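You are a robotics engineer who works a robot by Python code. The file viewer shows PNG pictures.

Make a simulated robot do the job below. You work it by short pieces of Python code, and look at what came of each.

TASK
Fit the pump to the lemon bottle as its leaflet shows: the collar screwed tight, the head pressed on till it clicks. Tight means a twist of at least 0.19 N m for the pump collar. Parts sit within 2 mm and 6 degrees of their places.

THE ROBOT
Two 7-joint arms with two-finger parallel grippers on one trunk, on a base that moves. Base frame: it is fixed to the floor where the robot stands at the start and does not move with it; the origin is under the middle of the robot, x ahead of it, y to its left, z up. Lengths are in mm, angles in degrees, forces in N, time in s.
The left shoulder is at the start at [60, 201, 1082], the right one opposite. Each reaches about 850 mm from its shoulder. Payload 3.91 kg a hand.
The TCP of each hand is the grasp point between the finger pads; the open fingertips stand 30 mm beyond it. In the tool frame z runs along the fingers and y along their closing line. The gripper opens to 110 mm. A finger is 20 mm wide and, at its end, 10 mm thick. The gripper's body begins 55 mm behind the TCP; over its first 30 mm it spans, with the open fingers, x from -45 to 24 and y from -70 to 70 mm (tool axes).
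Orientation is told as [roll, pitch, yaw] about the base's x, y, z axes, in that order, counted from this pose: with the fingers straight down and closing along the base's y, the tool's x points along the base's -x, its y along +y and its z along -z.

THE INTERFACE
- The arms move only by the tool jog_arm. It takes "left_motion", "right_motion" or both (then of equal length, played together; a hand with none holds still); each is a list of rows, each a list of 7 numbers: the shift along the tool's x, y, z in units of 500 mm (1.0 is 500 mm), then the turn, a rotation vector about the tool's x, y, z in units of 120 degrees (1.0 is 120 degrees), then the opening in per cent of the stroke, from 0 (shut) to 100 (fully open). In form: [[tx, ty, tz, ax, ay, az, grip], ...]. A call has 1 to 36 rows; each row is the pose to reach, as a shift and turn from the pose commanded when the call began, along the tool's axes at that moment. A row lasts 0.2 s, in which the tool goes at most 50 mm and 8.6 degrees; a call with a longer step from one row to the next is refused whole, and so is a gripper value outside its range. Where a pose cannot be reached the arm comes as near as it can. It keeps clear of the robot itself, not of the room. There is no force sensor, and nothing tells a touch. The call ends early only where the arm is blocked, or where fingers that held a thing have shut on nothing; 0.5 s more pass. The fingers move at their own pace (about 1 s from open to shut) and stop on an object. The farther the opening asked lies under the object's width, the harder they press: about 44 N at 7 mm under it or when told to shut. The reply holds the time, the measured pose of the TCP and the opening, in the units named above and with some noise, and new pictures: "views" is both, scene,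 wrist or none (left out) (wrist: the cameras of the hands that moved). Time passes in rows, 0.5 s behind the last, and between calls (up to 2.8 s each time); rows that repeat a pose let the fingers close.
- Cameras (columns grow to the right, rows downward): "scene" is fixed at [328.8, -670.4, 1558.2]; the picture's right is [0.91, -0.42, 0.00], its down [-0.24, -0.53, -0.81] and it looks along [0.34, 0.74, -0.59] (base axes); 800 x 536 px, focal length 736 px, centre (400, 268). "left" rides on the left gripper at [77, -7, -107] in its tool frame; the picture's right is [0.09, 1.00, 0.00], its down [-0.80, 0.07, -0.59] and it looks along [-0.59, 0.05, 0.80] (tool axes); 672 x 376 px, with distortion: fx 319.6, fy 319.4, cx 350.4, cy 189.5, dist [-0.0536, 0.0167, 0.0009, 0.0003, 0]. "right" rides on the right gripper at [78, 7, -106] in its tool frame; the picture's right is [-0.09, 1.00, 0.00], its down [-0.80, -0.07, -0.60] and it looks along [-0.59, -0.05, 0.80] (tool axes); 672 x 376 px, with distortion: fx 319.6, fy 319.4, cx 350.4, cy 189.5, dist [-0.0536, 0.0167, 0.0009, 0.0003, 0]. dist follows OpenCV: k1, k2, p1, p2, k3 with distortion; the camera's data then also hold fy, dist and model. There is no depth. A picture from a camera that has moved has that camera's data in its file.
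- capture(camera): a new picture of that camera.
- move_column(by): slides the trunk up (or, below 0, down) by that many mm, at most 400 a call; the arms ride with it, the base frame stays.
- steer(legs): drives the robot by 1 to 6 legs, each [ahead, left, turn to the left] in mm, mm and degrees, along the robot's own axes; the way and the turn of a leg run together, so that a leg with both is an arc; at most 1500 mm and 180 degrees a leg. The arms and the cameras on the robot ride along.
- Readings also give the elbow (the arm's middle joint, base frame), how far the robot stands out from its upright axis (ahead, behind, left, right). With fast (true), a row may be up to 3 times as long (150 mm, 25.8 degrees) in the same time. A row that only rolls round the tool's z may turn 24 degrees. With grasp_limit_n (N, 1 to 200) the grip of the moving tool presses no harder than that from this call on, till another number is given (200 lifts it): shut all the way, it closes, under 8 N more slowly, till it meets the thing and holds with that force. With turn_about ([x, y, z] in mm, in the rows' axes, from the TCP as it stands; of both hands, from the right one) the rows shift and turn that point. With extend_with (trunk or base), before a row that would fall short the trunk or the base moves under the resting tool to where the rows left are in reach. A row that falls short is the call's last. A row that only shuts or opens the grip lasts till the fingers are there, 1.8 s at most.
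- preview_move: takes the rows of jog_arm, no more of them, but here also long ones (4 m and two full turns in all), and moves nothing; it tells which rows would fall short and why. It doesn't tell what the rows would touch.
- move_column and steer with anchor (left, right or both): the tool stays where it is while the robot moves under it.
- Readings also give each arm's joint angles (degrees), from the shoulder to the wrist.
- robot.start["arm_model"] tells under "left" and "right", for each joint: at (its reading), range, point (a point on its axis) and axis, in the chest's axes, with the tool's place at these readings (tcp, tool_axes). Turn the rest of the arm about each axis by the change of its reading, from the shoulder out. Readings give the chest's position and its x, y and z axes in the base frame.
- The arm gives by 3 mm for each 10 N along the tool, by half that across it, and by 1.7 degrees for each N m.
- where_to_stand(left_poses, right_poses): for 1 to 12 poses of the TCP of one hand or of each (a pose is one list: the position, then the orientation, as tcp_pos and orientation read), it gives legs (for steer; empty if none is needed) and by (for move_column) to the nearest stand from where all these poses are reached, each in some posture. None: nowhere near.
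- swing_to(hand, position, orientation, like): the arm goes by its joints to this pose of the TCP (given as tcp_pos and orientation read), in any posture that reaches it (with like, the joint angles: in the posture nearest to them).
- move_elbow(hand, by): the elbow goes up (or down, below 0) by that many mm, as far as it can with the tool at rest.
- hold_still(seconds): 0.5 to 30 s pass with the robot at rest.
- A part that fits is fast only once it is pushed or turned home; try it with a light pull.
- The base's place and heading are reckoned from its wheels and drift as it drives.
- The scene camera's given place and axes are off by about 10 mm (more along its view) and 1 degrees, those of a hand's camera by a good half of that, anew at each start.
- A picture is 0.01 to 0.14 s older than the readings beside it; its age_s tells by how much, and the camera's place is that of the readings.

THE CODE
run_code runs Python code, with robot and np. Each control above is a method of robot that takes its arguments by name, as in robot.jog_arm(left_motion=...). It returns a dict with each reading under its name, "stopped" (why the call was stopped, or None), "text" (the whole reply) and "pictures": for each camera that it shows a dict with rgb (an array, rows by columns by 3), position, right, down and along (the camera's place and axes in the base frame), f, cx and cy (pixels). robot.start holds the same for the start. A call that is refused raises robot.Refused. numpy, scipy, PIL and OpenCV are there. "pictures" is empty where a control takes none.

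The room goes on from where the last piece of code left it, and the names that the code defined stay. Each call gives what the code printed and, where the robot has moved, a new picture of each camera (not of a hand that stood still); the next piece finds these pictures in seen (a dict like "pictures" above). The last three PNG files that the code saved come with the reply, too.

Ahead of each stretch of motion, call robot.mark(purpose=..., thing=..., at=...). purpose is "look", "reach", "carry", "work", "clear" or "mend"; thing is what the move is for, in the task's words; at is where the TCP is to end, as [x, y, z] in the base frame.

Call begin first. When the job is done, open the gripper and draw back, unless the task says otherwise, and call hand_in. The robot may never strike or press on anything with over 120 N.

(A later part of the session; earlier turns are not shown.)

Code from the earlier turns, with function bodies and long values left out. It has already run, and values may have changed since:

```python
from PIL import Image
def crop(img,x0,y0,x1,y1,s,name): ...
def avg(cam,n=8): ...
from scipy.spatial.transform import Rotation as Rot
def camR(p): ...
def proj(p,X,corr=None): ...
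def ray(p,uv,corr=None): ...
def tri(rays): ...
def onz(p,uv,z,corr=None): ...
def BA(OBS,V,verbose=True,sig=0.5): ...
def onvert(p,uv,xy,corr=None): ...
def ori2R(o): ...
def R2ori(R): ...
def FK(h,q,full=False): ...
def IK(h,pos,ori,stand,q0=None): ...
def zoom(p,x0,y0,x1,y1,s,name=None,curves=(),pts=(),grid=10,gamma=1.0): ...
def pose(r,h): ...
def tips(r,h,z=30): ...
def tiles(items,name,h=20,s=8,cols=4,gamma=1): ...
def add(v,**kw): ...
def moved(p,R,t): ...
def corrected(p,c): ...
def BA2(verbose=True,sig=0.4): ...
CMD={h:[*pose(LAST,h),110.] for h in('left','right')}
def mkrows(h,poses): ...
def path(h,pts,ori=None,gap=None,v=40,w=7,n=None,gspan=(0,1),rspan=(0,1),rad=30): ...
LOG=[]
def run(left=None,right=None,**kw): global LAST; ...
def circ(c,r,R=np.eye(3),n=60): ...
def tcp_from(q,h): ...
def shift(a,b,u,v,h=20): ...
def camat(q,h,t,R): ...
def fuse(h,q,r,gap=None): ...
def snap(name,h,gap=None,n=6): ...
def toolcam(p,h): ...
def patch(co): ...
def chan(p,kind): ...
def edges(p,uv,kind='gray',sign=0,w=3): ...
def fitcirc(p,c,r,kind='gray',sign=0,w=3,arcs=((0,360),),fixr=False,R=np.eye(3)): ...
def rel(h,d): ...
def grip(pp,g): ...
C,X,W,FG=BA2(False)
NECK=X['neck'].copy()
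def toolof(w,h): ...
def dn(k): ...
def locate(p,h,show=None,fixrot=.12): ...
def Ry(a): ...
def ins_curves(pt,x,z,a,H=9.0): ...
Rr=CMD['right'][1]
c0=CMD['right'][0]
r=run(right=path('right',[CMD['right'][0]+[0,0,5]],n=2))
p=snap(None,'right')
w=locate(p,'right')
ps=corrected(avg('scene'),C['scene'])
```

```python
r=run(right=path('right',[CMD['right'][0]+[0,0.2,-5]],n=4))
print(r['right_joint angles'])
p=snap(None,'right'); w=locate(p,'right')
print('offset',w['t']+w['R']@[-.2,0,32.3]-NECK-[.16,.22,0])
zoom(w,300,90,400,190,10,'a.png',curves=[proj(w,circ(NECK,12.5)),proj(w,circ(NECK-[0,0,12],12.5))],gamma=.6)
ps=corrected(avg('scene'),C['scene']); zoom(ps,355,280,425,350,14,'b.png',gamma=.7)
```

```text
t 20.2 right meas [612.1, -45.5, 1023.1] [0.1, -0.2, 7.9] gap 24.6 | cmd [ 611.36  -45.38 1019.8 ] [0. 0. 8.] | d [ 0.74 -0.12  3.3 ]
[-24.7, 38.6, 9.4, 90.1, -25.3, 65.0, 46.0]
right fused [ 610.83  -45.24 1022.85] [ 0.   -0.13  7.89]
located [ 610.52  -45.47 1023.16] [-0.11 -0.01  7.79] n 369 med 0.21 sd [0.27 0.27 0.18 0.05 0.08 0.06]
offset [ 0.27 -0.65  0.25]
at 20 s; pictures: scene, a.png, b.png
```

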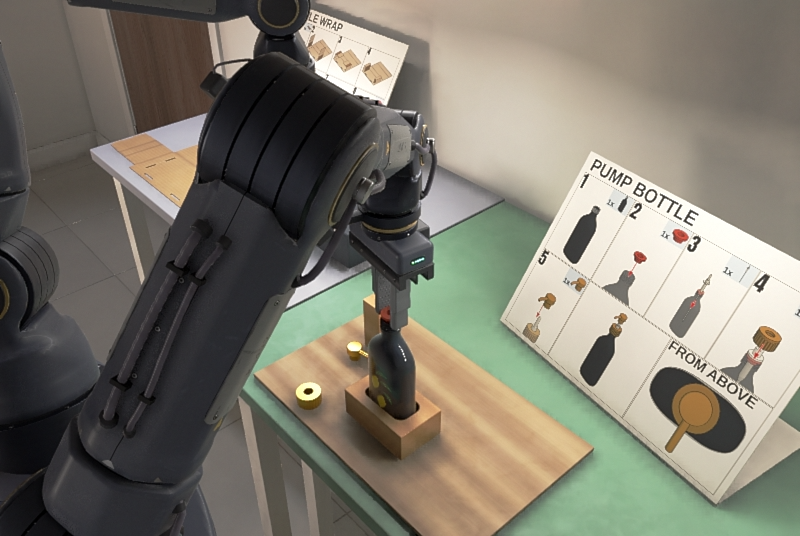

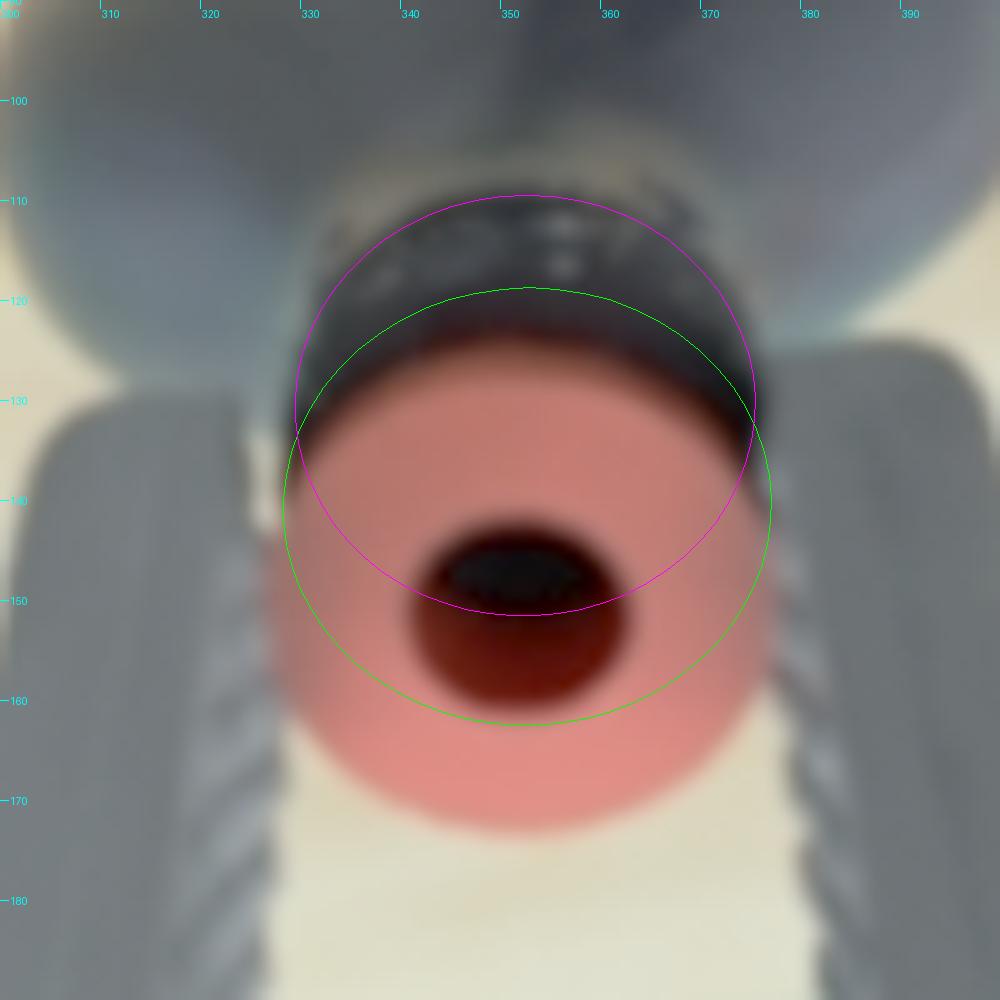

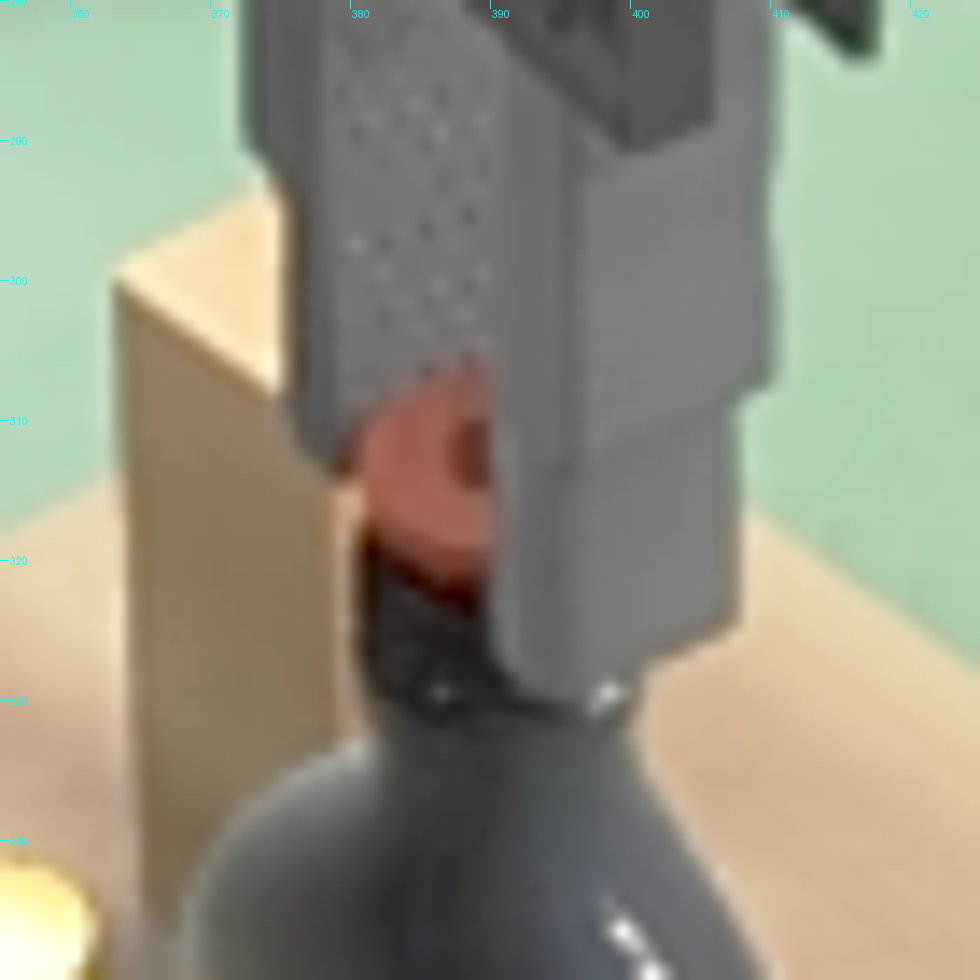

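```python
c0=CMD['right'][0]+[0,0.2,3.2]
r=run(right=[(c0,Rr,0),(c0,Rr,36)])
p=snap(None,'right'); w=locate(p,'right')
zoom(w,300,90,400,190,10,'a.png',curves=[proj(w,circ(NECK+[0,0,4],12.5)),proj(w,circ(NECK+[0,0,4],5.4))],gamma=.6)
ps=corrected(avg('scene'),C['scene']); zoom(ps,355,280,425,350,14,'b.png',gamma=.7,curves=[proj(ps,circ(NECK+[0,0,4],12.5)),proj(ps,circ(NECK+[0,0,4],5.4))])
```

```text
t 20.9 right meas [609.9, -44.6, 1025.3] [0.0, -0.1, 7.9] gap 35.4 | cmd [ 611.36  -45.18 1023.  ] [0. 0. 8.] | d [-1.46  0.58  2.3 ]
right fused [ 609.46  -44.56 1024.33] [-0.06 -0.07  7.89]
located [ 610.34  -45.19 1024.43] [-0.18 -0.    7.78] n 369 med 0.21 sd [0.27 0.28 0.19 0.05 0.08 0.06]
at 21 s; pictures: scene, right, a.png, b.png
```

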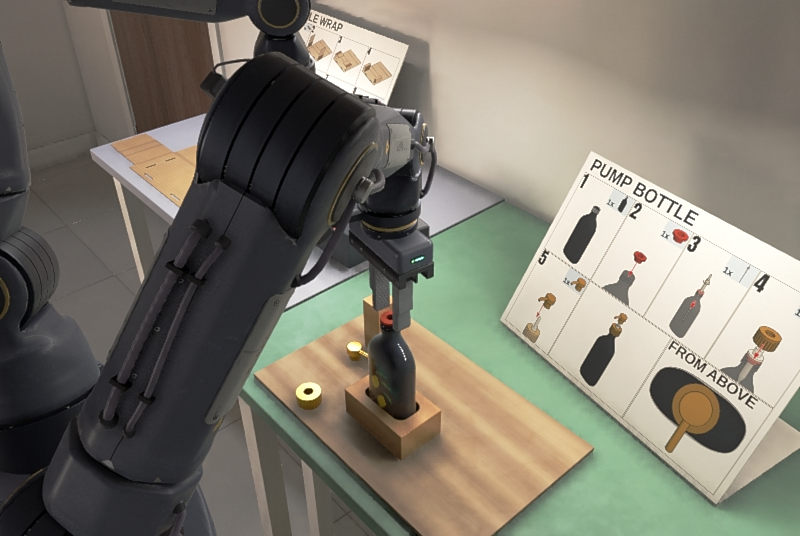

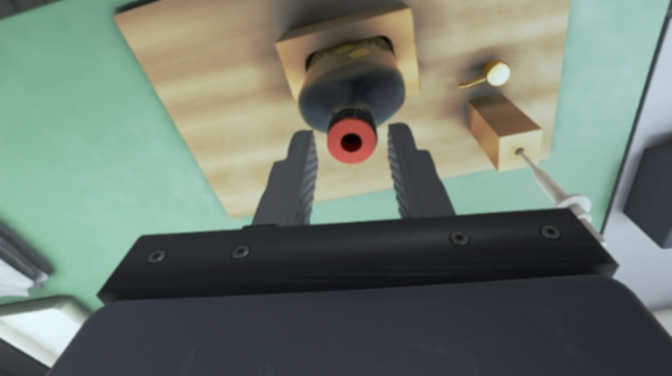

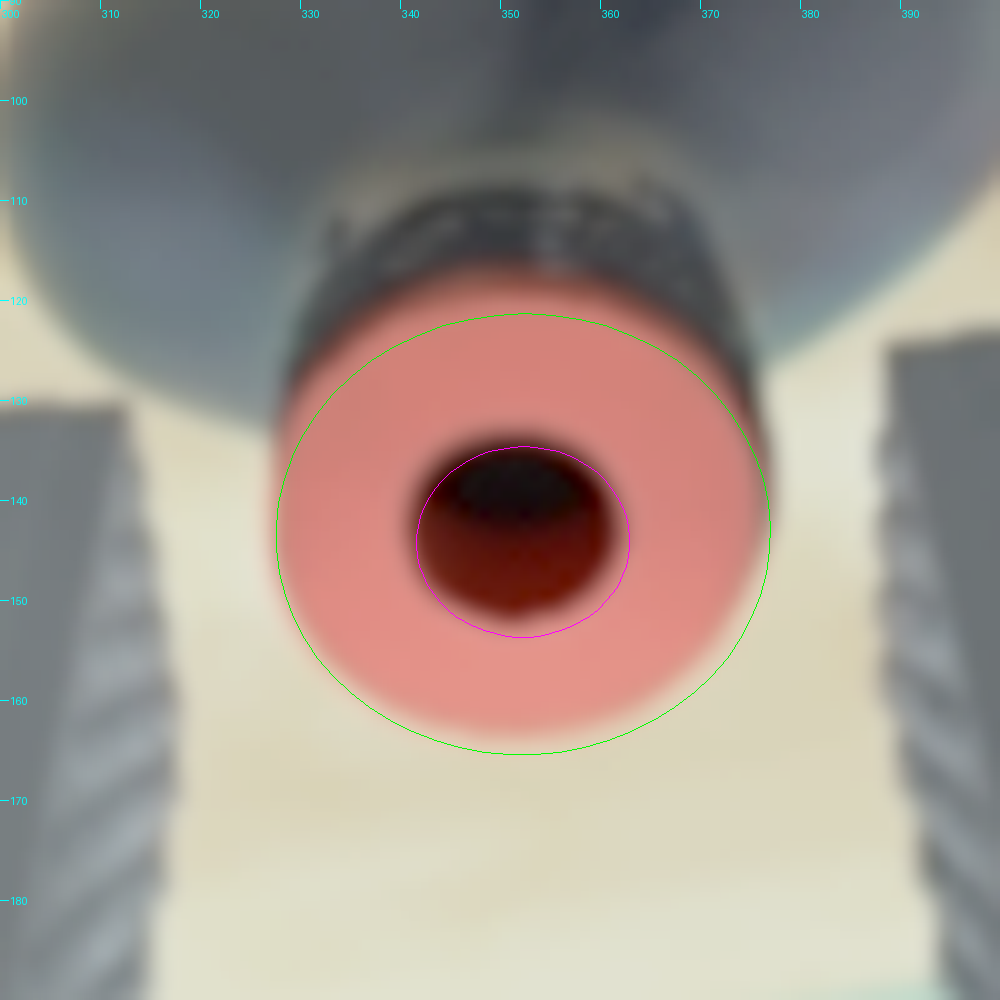

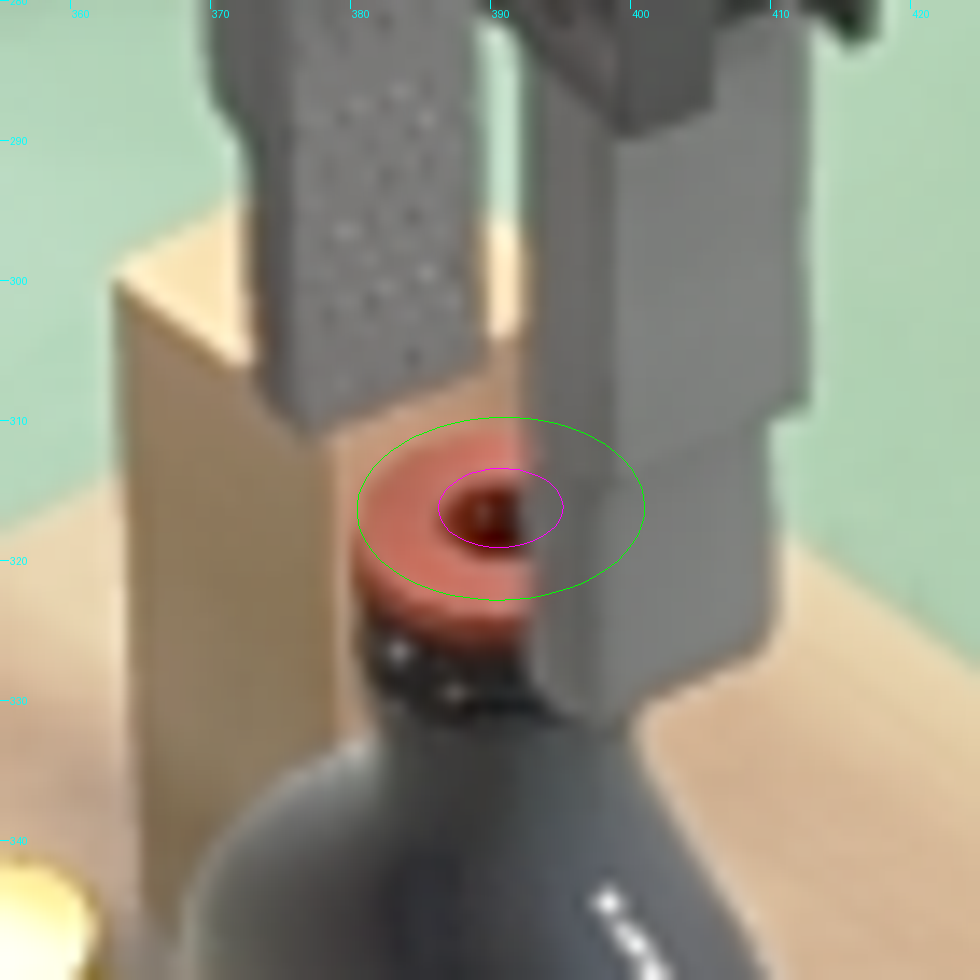

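```python
ci,rr,e,_=fitcirc(w,NECK+[0,0,3.7],5.3,'r',1); cs_,rr2,e2,_=fitcirc(ps,NECK+[0,0,3.7],4.9,'r',1,w=1.5,arcs=((75,245),))
INS,err=tri([ray(w,proj(w,ci)[0]),ray(ps,proj(ps,cs_)[0])]); print(ci,cs_,rr2,INS,err)
ST=(164.4,-101.6,7.8,0.7)
def armpts(h,q):
    Rb=Rot.from_euler('z',ST[2],degrees=True).as_matrix(); tb=np.array([ST[0],ST[1],1081.4+ST[3]]); T,RR,pts=FK(h,q,True)
    return [Rb@x+tb for x in (pts[1],pts[3],pts[5],T-RR[:,2]*60)]
def segd(a,b,c,d):
    A=a+np.linspace(0,1,80)[:,None]*(b-a); B=c+np.linspace(0,1,200)[:,None]*(d-c); return np.linalg.norm(A[:,None]-B[None],axis=2).min()
for cand in [(594,-217,1143),(610,-250,1120),(600,-260,1160),(570,-260,1170),(600,-240,1190)]:
    q,e,el=IK('right',cand,[0,0,8],ST); P=armpts('right',q)
    print(cand,el.round(),[[round(segd(a,b,ps['position'],np.array([610,-45,z]))) for a,b in zip(P,P[1:])] for z in(990,1060)],proj(corrected(camat(p,'right',np.array(cand),ori2R([0,0,8])),C['right']),np.array([[610,-45,994],[610,-45,1050]])).round().tolist())
print({k:X[k] for k in('hole','pfl','ptop')})
def pumpcurves(q,c,R=np.eye(3)):
    return [proj(q,circ(np.array(c)+R@[0,0,z],r_,R)) for z,r_ in PUMP]
PUMP=[(32,3.4),(11.5,6),(0,6),(0,12.3),(-2.5,12.3),(-44,5),(-50,2.3)]
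ims=[]
for v,box,s in(('s0',(360,228,400,308),12),('l1',(305,130,345,210),12),('r5',(495,125,575,205),12)):
    ims.append(zoom(W[v],*box,s,curves=pumpcurves(W[v],X['pfl'])))
def hcat(ims,name):
    o=Image.new('RGB',(sum(i.width for i in ims),max(i.height for i in ims))); x=0
    for i in ims: o.paste(i,(x,0)); x+=i.width
    o.save(name)
hcat(ims,'a.png')
```

```text
[609.71 -45.59 994.31] [609.92 -46.47 994.31] 5.180471813899402 [610.25 -45.56 993.45] [np.float64(0.08477499741504034), np.float64(0.08477499741485511)]
(594, -217, 1143) [ 335. -384. 1397.] [[124, 106, 81], [118, 85, 58]] [[545.0, 108.0], [583.0, 136.0]]
(610, -250, 1120) [ 339. -388. 1394.] [[118, 88, 87], [112, 64, 83]] [[606.0, 102.0], [662.0, 133.0]]
(600, -260, 1160) [ 320. -393. 1398.] [[131, 98, 92], [127, 76, 79]] [[582.0, 98.0], [625.0, 123.0]]
(570, -260, 1170) [ 292. -400. 1400.] [[150, 106, 71], [148, 85, 52]] [[563.0, 123.0], [598.0, 150.0]]
(600, -240, 1190) [ 325. -388. 1398.] [[129, 110, 110], [124, 91, 84]] [[546.0, 86.0], [579.0, 107.0]]
{'hole': array([659.56, 104.41, 897.79]), 'pfl': array([659.87, 104.21, 978.54]), 'ptop': array([ 659.55,  104.18, 1010.59])}
at 21 s; pictures: a.png
```

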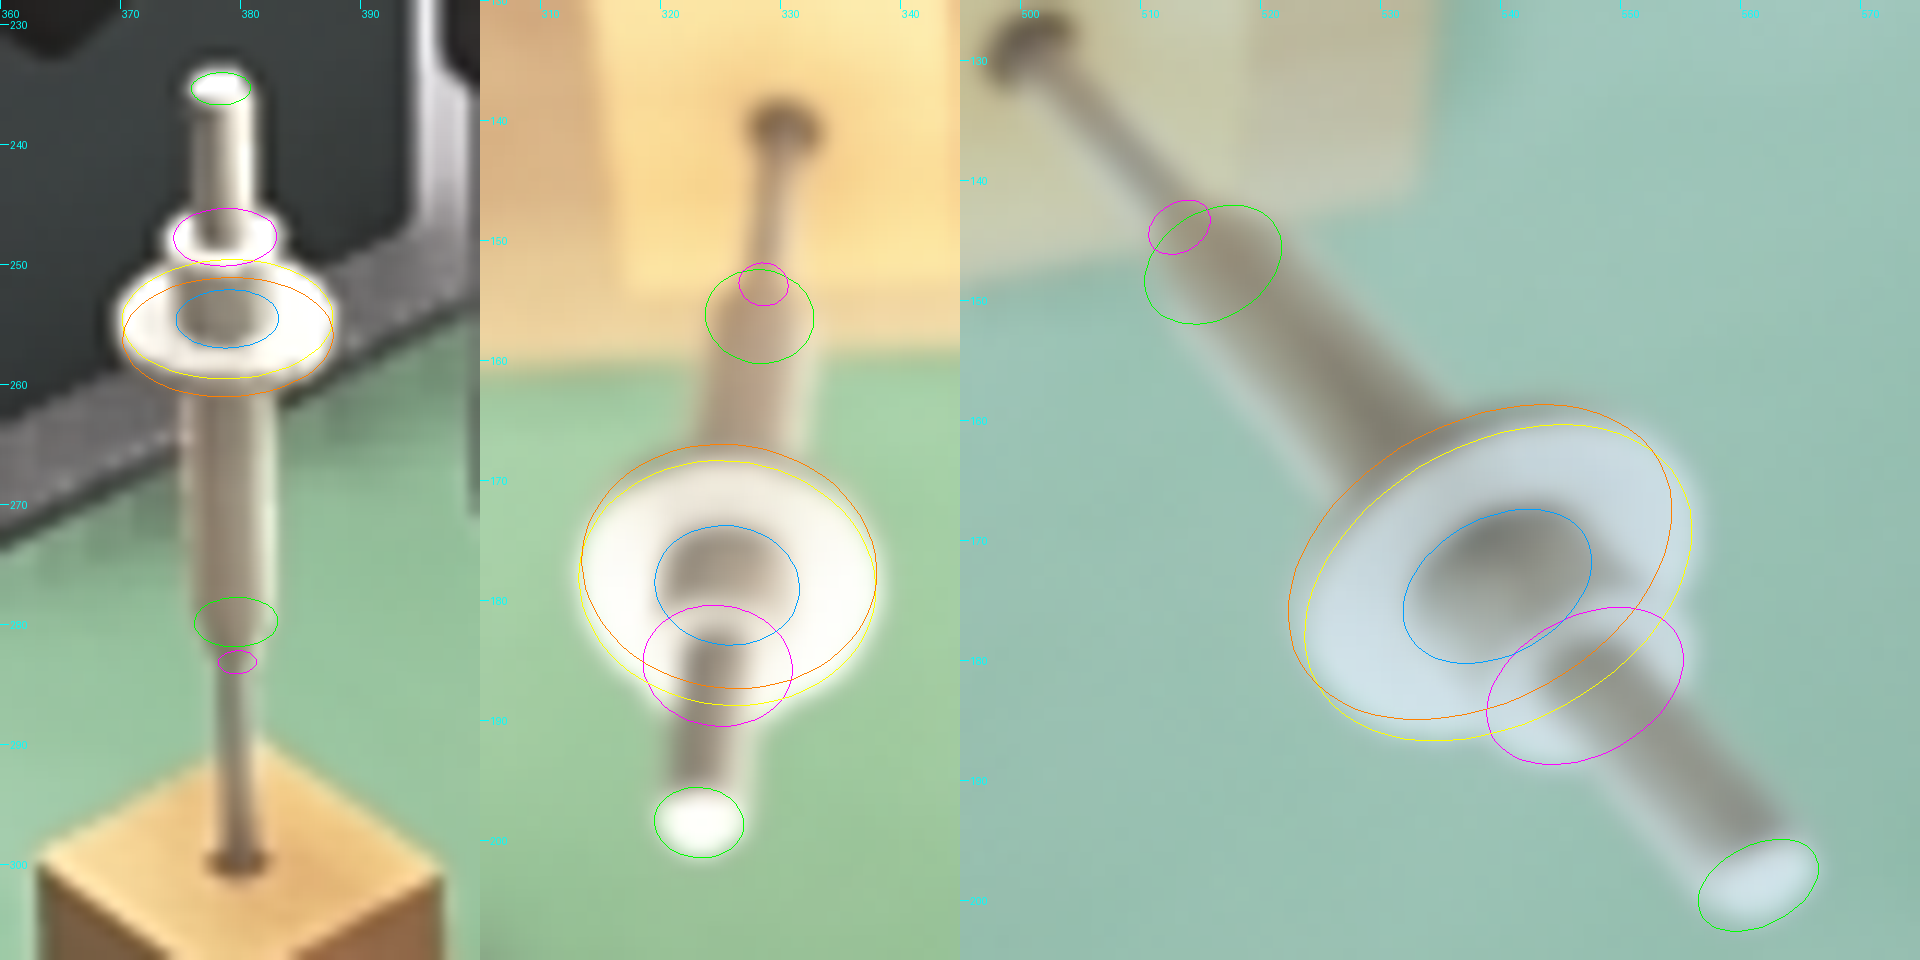

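```python
robot.mark(purpose='clear',thing='red neck insert',at=[605,-245,1170])
r=run(right=path('right',[[611,-46,1075],[605,-245,1170]],rad=35))
robot.mark(purpose='reach',thing='pump',at=[659.6,104.2,1023.5])
r=run(left=path('left',[[659.6,104.2,1095],[659.6,104.2,1055]],ori=[0,0,8],gap=24,v=32))
p=snap('l2','left',24); w=locate(p,'left')
zoom(w,280,90,430,210,8,'a.png',curves=pumpcurves(w,X['pfl']),pts=proj(toolcam(p,'left'),np.array([[sx*9.5,sy*12.4,30.1] for sx in(1,-1) for sy in(1,-1)])))
ps=corrected(avg('scene'),C['scene']); zoom(ps,345,190,430,340,8,'b.png',pts=proj(ps,np.array([w['t']+w['R']@[sx*9.5,sy*12.4,30.1] for sx in(1,-1) for sy in(1,-1)])),curves=[proj(ps,circ(INS,12.55)),proj(ps,circ(INS,5.3))])
pr=snap('r6','right',36); wr=locate(pr,'right'); zoom(wr,500,50,672,190,7,'c.png',curves=[proj(wr,circ(INS,12.55)),proj(wr,circ(INS,5.3))])
```

```text
t 23.1 right meas [603.7, -247.2, 1170.3] [0.2, -0.2, 7.9] gap 35.4 | cmd [ 605. -245. 1170.] [0. 0. 8.] | d [-1.3 -2.2  0.3]
t 25.7 left meas [658.2, 105.6, 1056.6] [-0.1, -0.1, 8.3] gap 23.7 | cmd [ 659.6  104.2 1055. ] [0. 0. 8.] | d [-1.4  1.4  1.6]
left fused [ 658.18  104.97 1056.47] [-0.07 -0.14  8.24]
located [ 657.58  104.64 1056.86] [-0.13 -0.04  8.1 ] n 265 med 0.13 sd [0.39 0.34 0.36 0.06 0.09 0.06]
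right fused [ 603.31 -246.8  1169.55] [ 0.02 -0.05  7.89]
located [ 603.66 -246.14 1169.56] [0.02 0.06 7.82] n 277 med 0.2 sd [0.58 0.49 0.56 0.07 0.08 0.07]
at 26 s; pictures: scene, right, left, a.png, b.png, c.png
```

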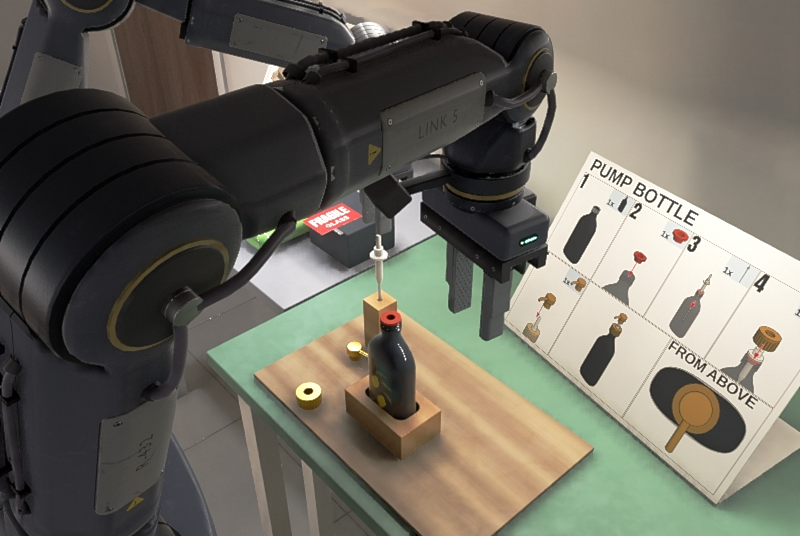

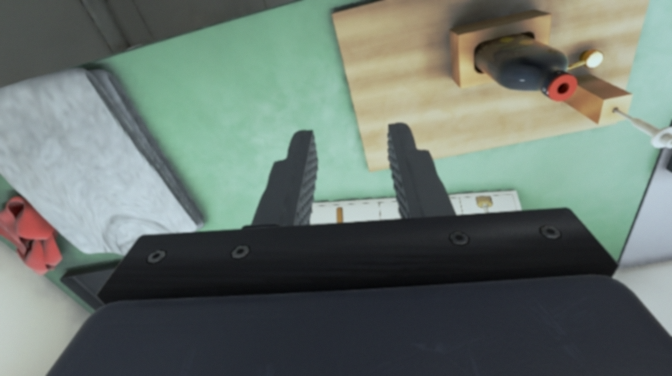

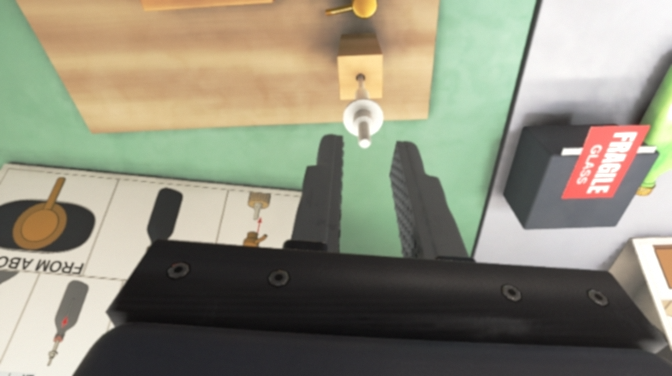

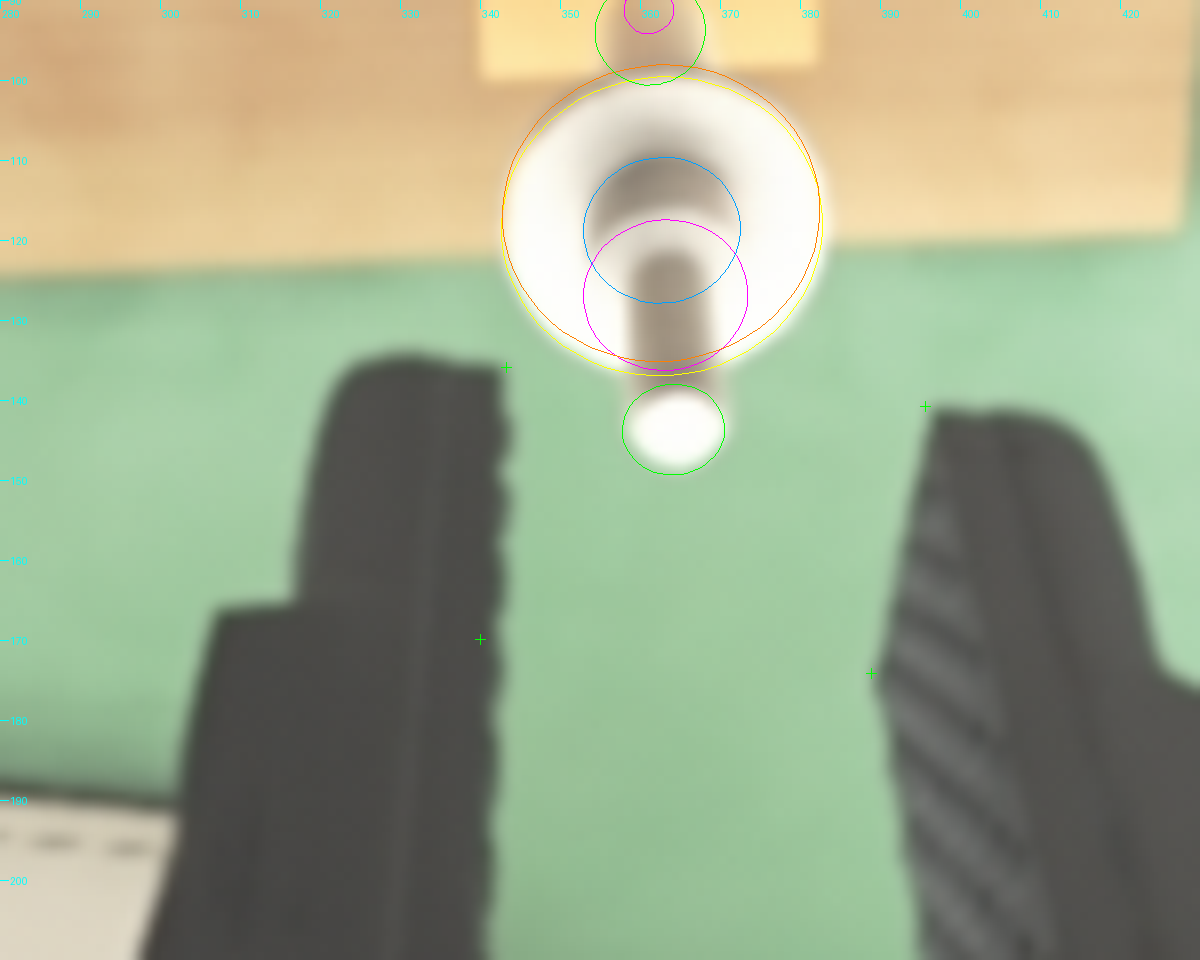

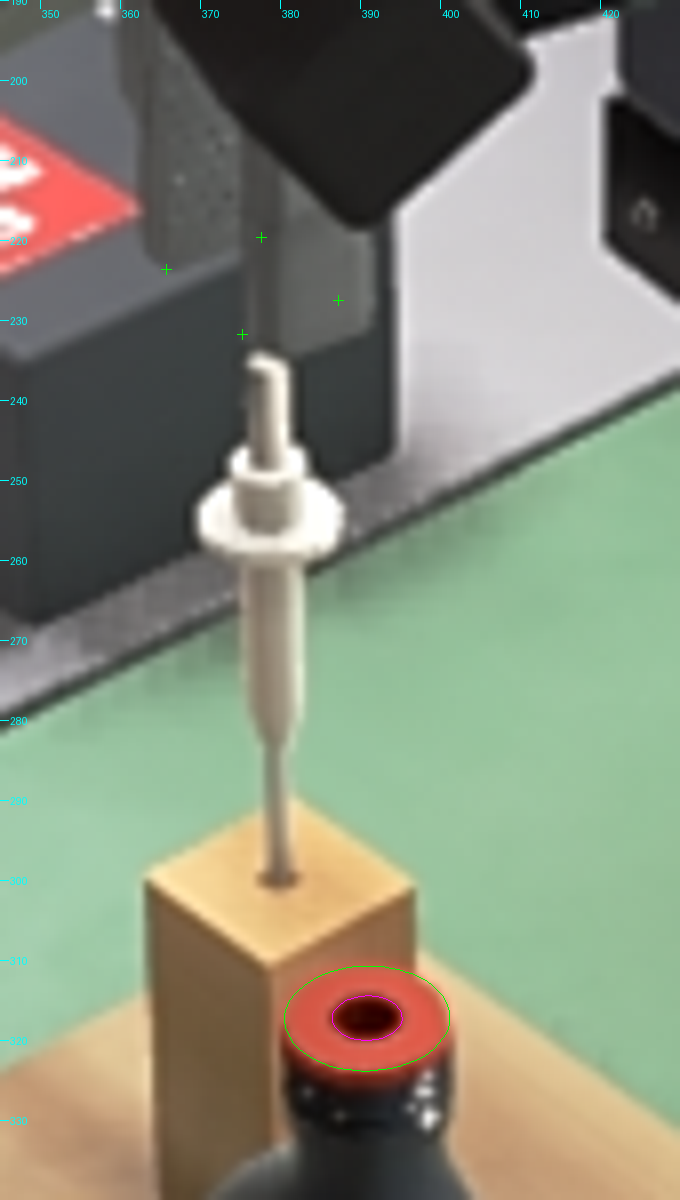

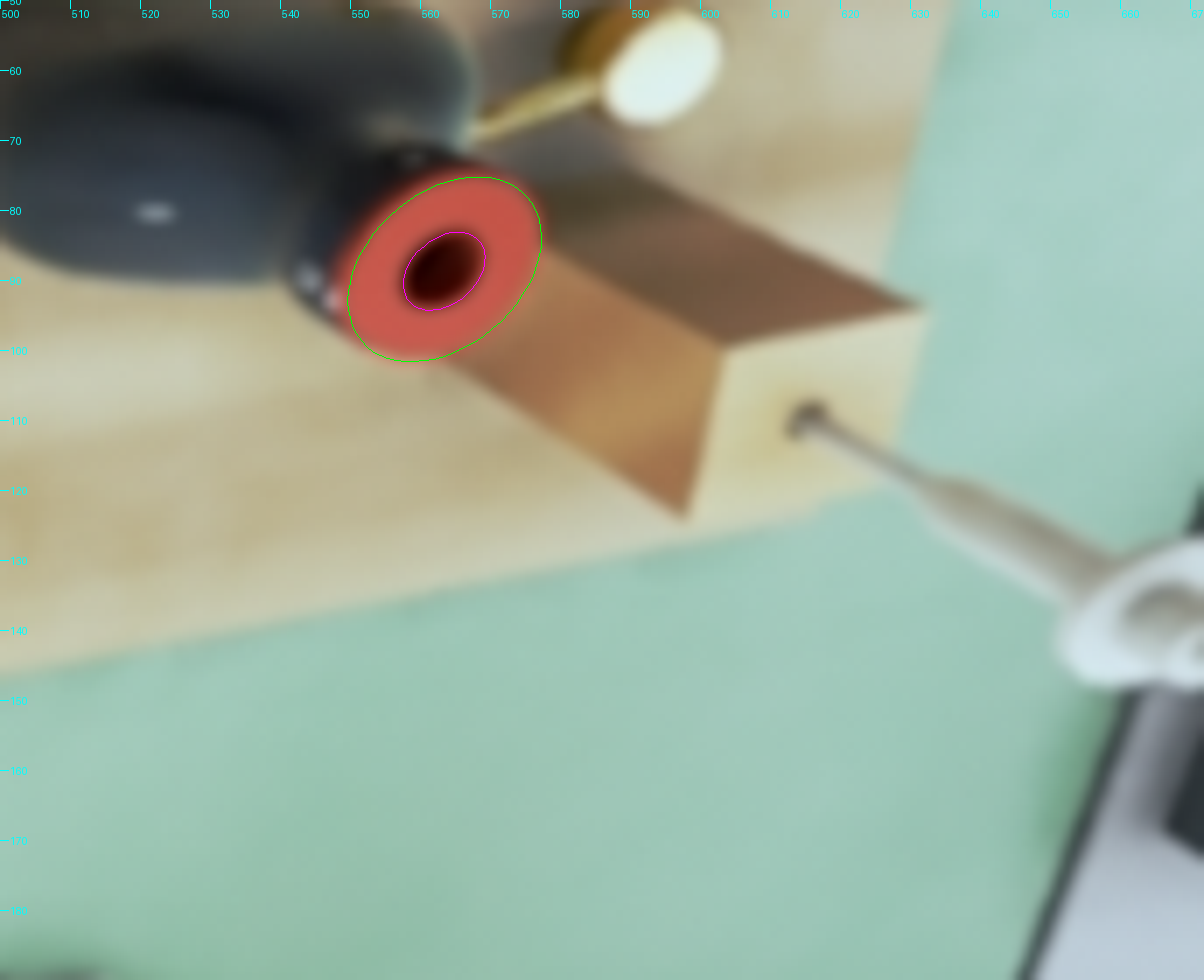

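```python
d=np.array([659.7,104.35,1023.0])-w['t']
pp=path('left',[CMD['left'][0]+d],gap=16,v=14)
r=run(left=grip(pp,0),grasp_limit_n=7)
p=snap(None,'left'); w=locate(p,'left'); WG=w
zoom(w,290,70,440,210,7,'a.png',curves=pumpcurves(w,X['pfl']))
ps=corrected(avg('scene'),C['scene']); zoom(ps,345,190,430,340,8,'b.png',curves=pumpcurves(ps,X['pfl']))
```

```text
t 27.8 left meas [660.9, 103.2, 1022.0] [0.0, 0.2, 8.3] gap 6.3 | cmd [ 661.72  103.91 1021.14] [0. 0. 8.] | d [-0.82 -0.71  0.86]
left fused [ 660.97  103.06 1022.58] [-0.03  0.15  8.27]
located [ 660.57  102.87 1022.55] [-0.05  0.28  8.12] n 271 med 0.19 sd [0.33 0.28 0.31 0.06 0.09 0.06]
at 28 s; pictures: scene, left, a.png, b.png
```

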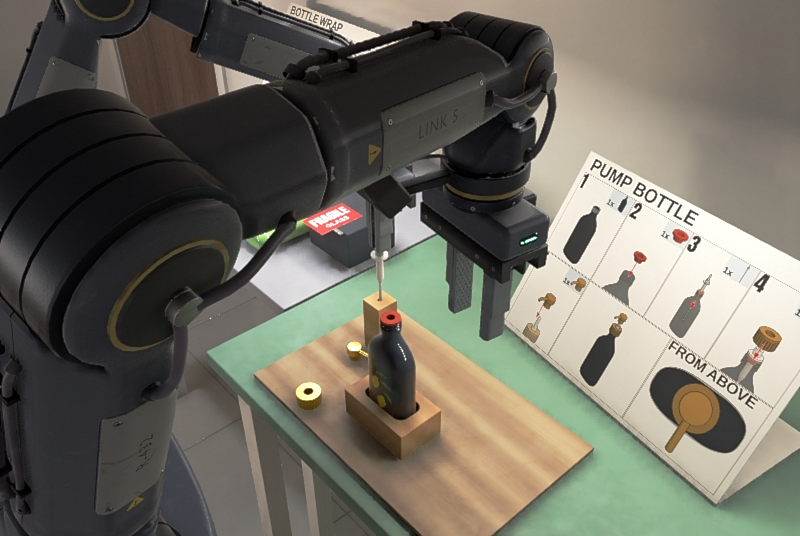

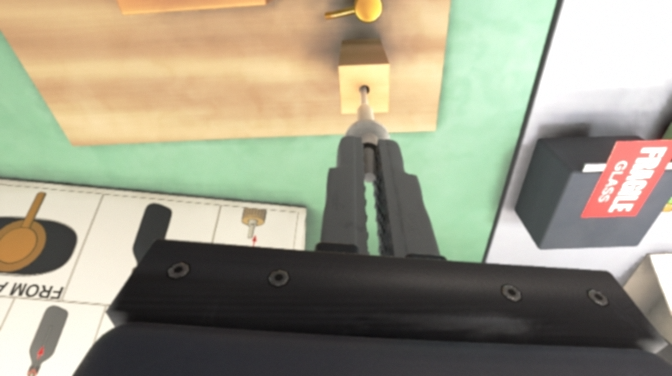

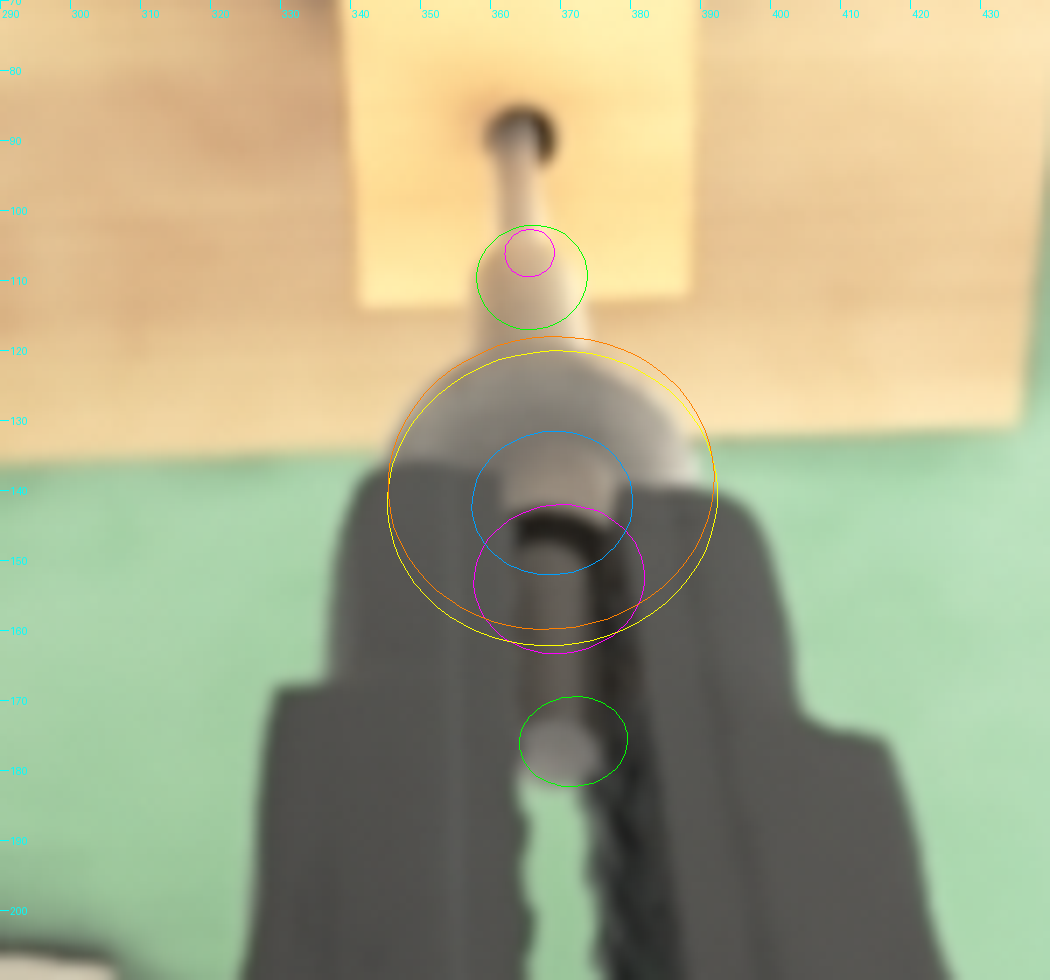

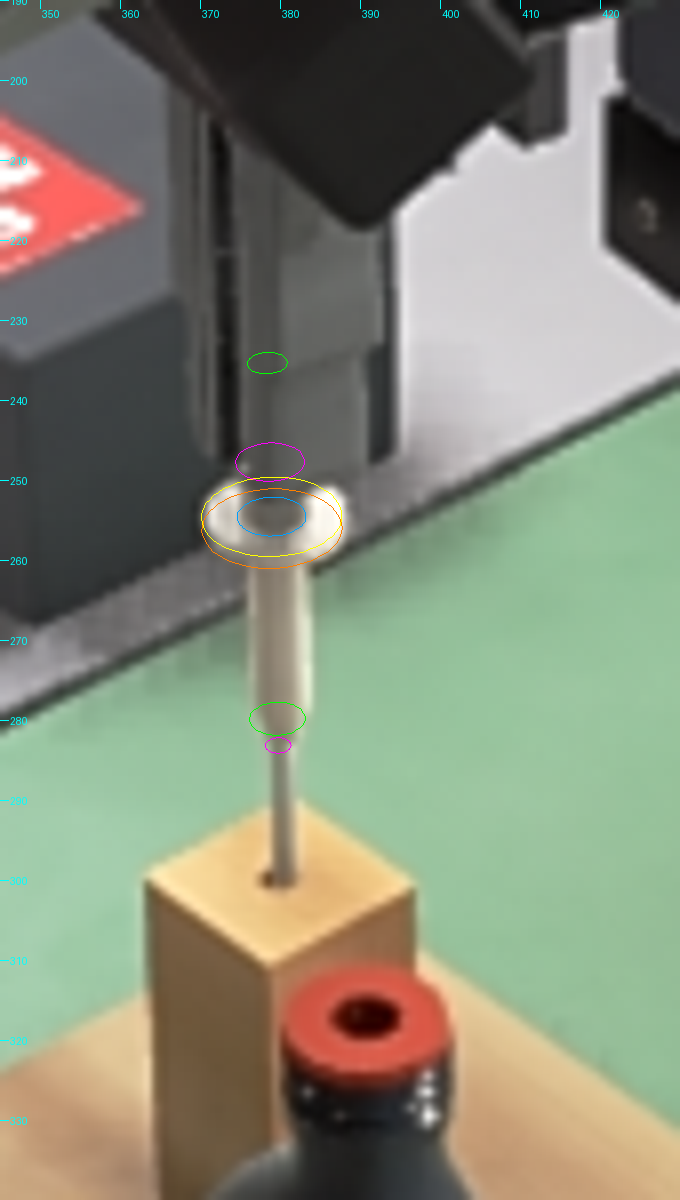

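```python
pp=path('left',[[661.2,104.8,1035],[661.2,104.8,1165],[626,2,1221],[611.3,-44.8,1219]],v=36,rad=35)
pv=robot.preview_move(left_motion=mkrows('left',pp)); print(pv['text'])
if 'short' not in pv['text'] or 'no row' in pv['text'].lower() or 'none' in pv['text'].lower():
    robot.mark(purpose='carry',thing='pump',at=[610.3,-45.5,1040])
    r=run(left=pp)
    p=snap('l3','left'); w=locate(p,'left'); pt=toolcam(p,'left')
    ax=np.array([[0,0,z] for z in range(100,221,10)],float)
    zoom(w,300,10,420,150,8,'a.png',curves=[proj(w,circ(INS,12.55)),proj(w,circ(INS,5.3))],pts=proj(pt,ax))
    ps=corrected(avg('scene'),C['scene']); zoom(ps,355,210,430,340,9,'b.png',pts=proj(ps,w['t']+ax@w['R'].T)+[8,0])
    pr=dict(wr); pr['rgb']=avg('right')['rgb']; zoom(pr,520,50,672,190,7,'c.png',pts=proj(pr,w['t']+ax@w['R'].T))
```

```text
every row is in reach
t 31.1 left meas [610.2, -45.5, 1220.0] [0.0, 0.2, 8.3] gap 6.3 | cmd [ 611.3  -44.8 1219. ] [0. 0. 8.] | d [-1.1 -0.7  1. ]
left fused [ 611.21  -45.92 1220.5 ] [-0.01  0.17  8.31]
located [ 610.84  -45.45 1220.52] [-0.01  0.22  8.24] n 238 med 0.2 sd [0.65 0.6  0.41 0.07 0.08 0.08]
at 31 s; pictures: scene, left, a.png, b.png, c.png
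```

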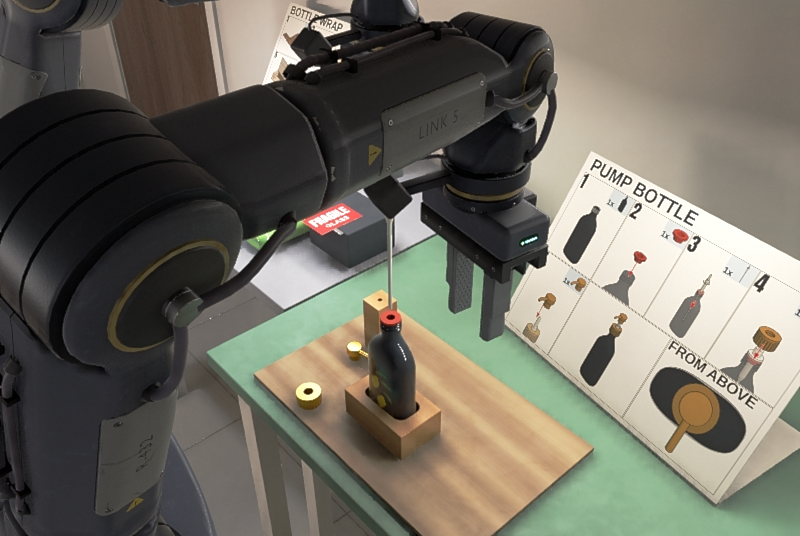

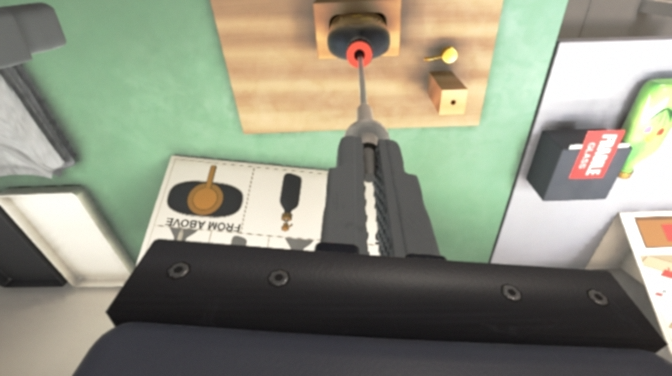

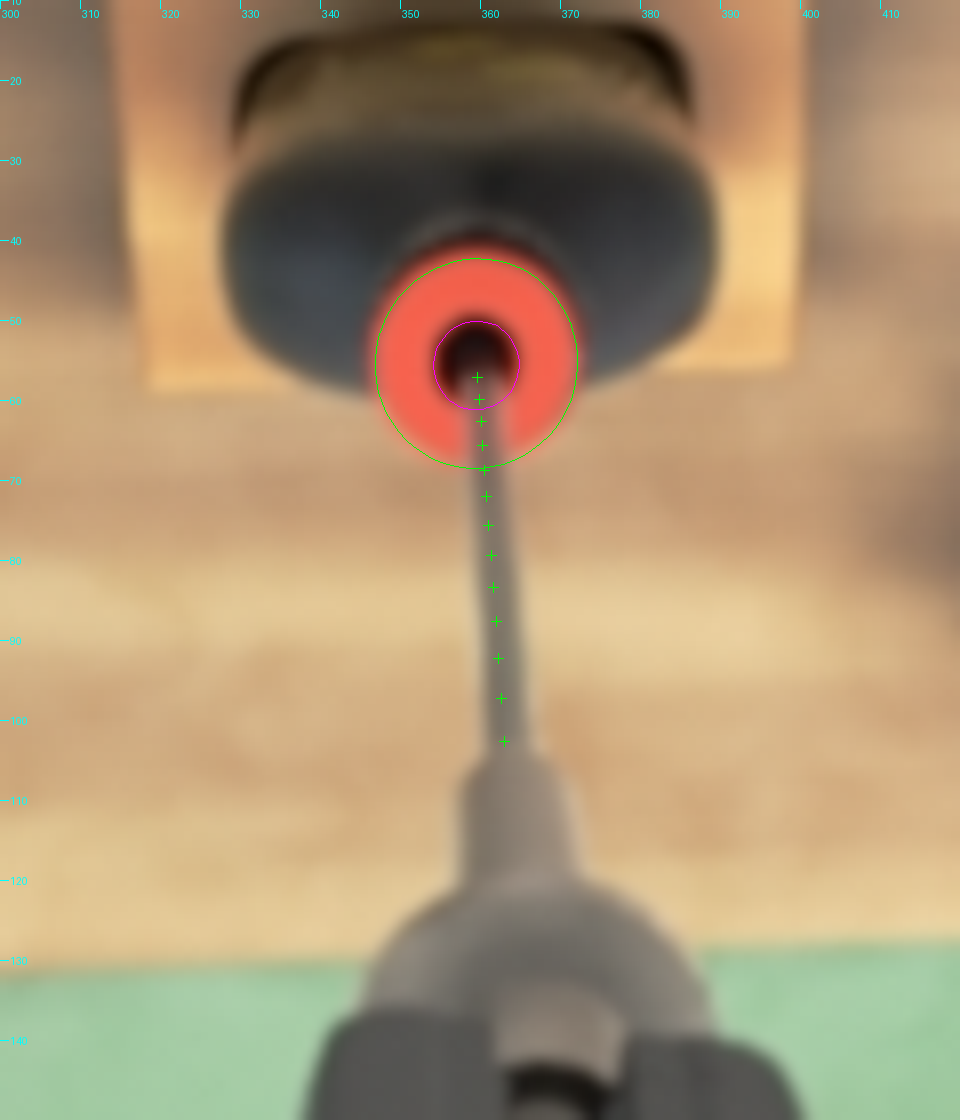

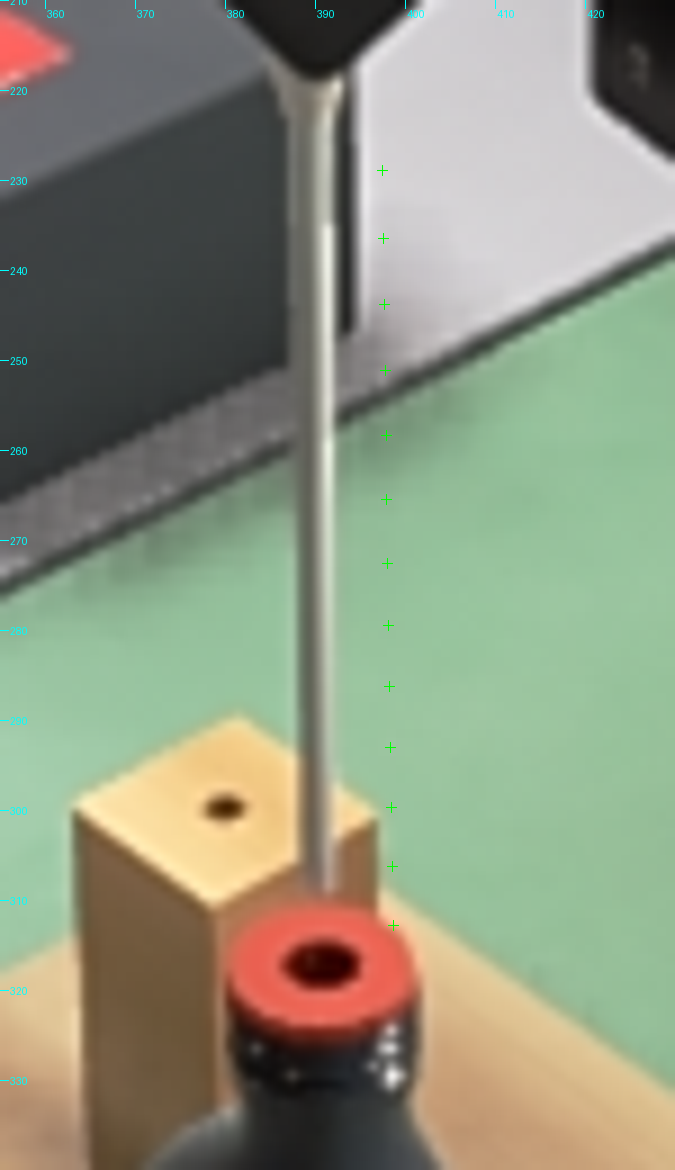

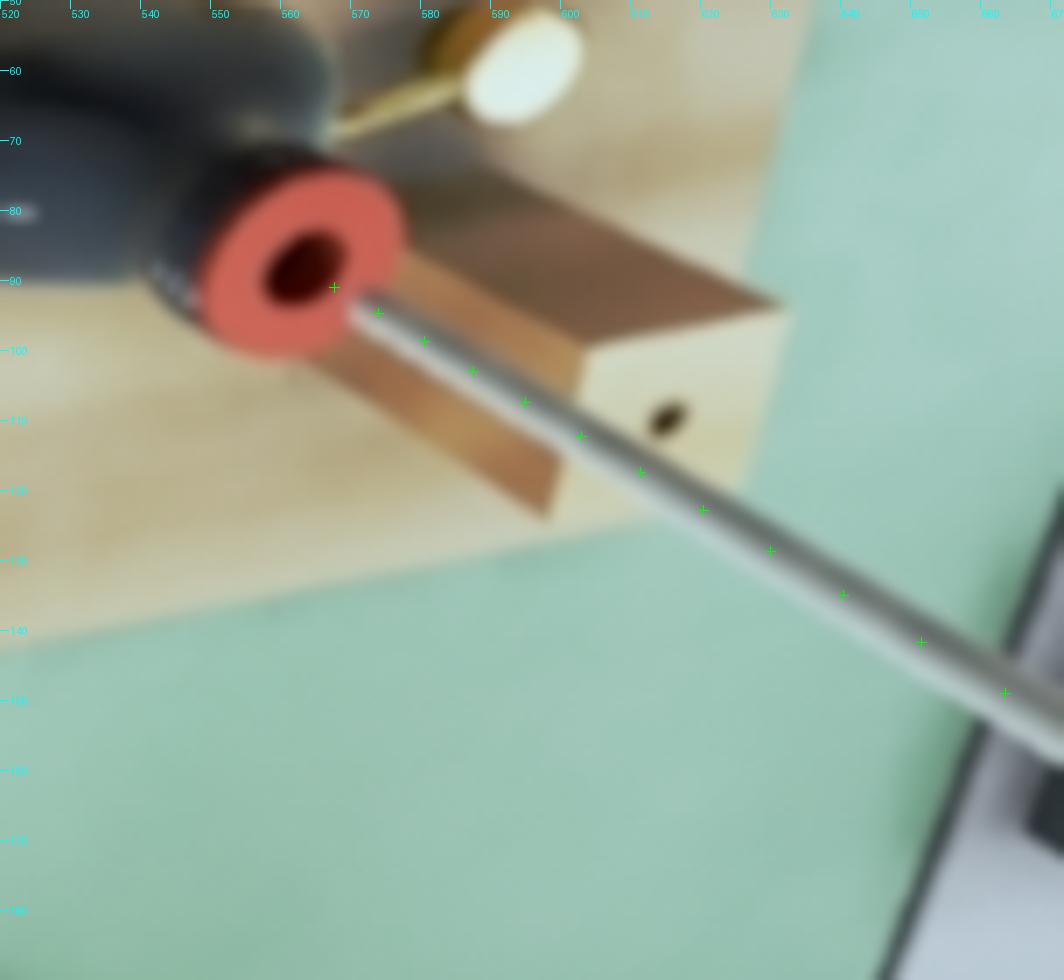

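```python
r=run(left=path('left',[[611.5,-45.1,1096]],v=26))
p=snap(None,'left'); w=locate(p,'left'); pt=toolcam(p,'left')
ax=np.array([[0,0,z] for z in range(50,101,10)],float)
A=zoom(w,320,60,410,160,8,curves=[proj(w,circ(INS,12.55)),proj(w,circ(INS,5.3))],pts=proj(pt,ax))
ps=corrected(avg('scene'),C['scene']); B=zoom(ps,365,260,415,340,10,pts=proj(ps,w['t']+ax@w['R'].T),curves=[proj(ps,circ(INS,12.55))])
hcat([A,B],'a.png')
pr=dict(wr); pr['rgb']=avg('right')['rgb']; zoom(pr,530,60,640,150,9,'c.png',pts=proj(pr,INS+ax-[0,0,50]))
```

```text
t 32.8 left meas [609.8, -44.6, 1098.3] [0.1, 0.2, 8.3] gap 6.3 | cmd [ 611.5  -45.1 1096. ] [0. 0. 8.] | d [-1.7  0.5  2.3]
left fused [ 609.98  -44.37 1098.39] [0.05 0.18 8.3 ]
located [ 610.37  -44.51 1098.77] [0.   0.29 8.19] n 337 med 0.2 sd [0.4  0.39 0.25 0.06 0.08 0.06]
at 33 s; pictures: scene, left, a.png, c.png
```

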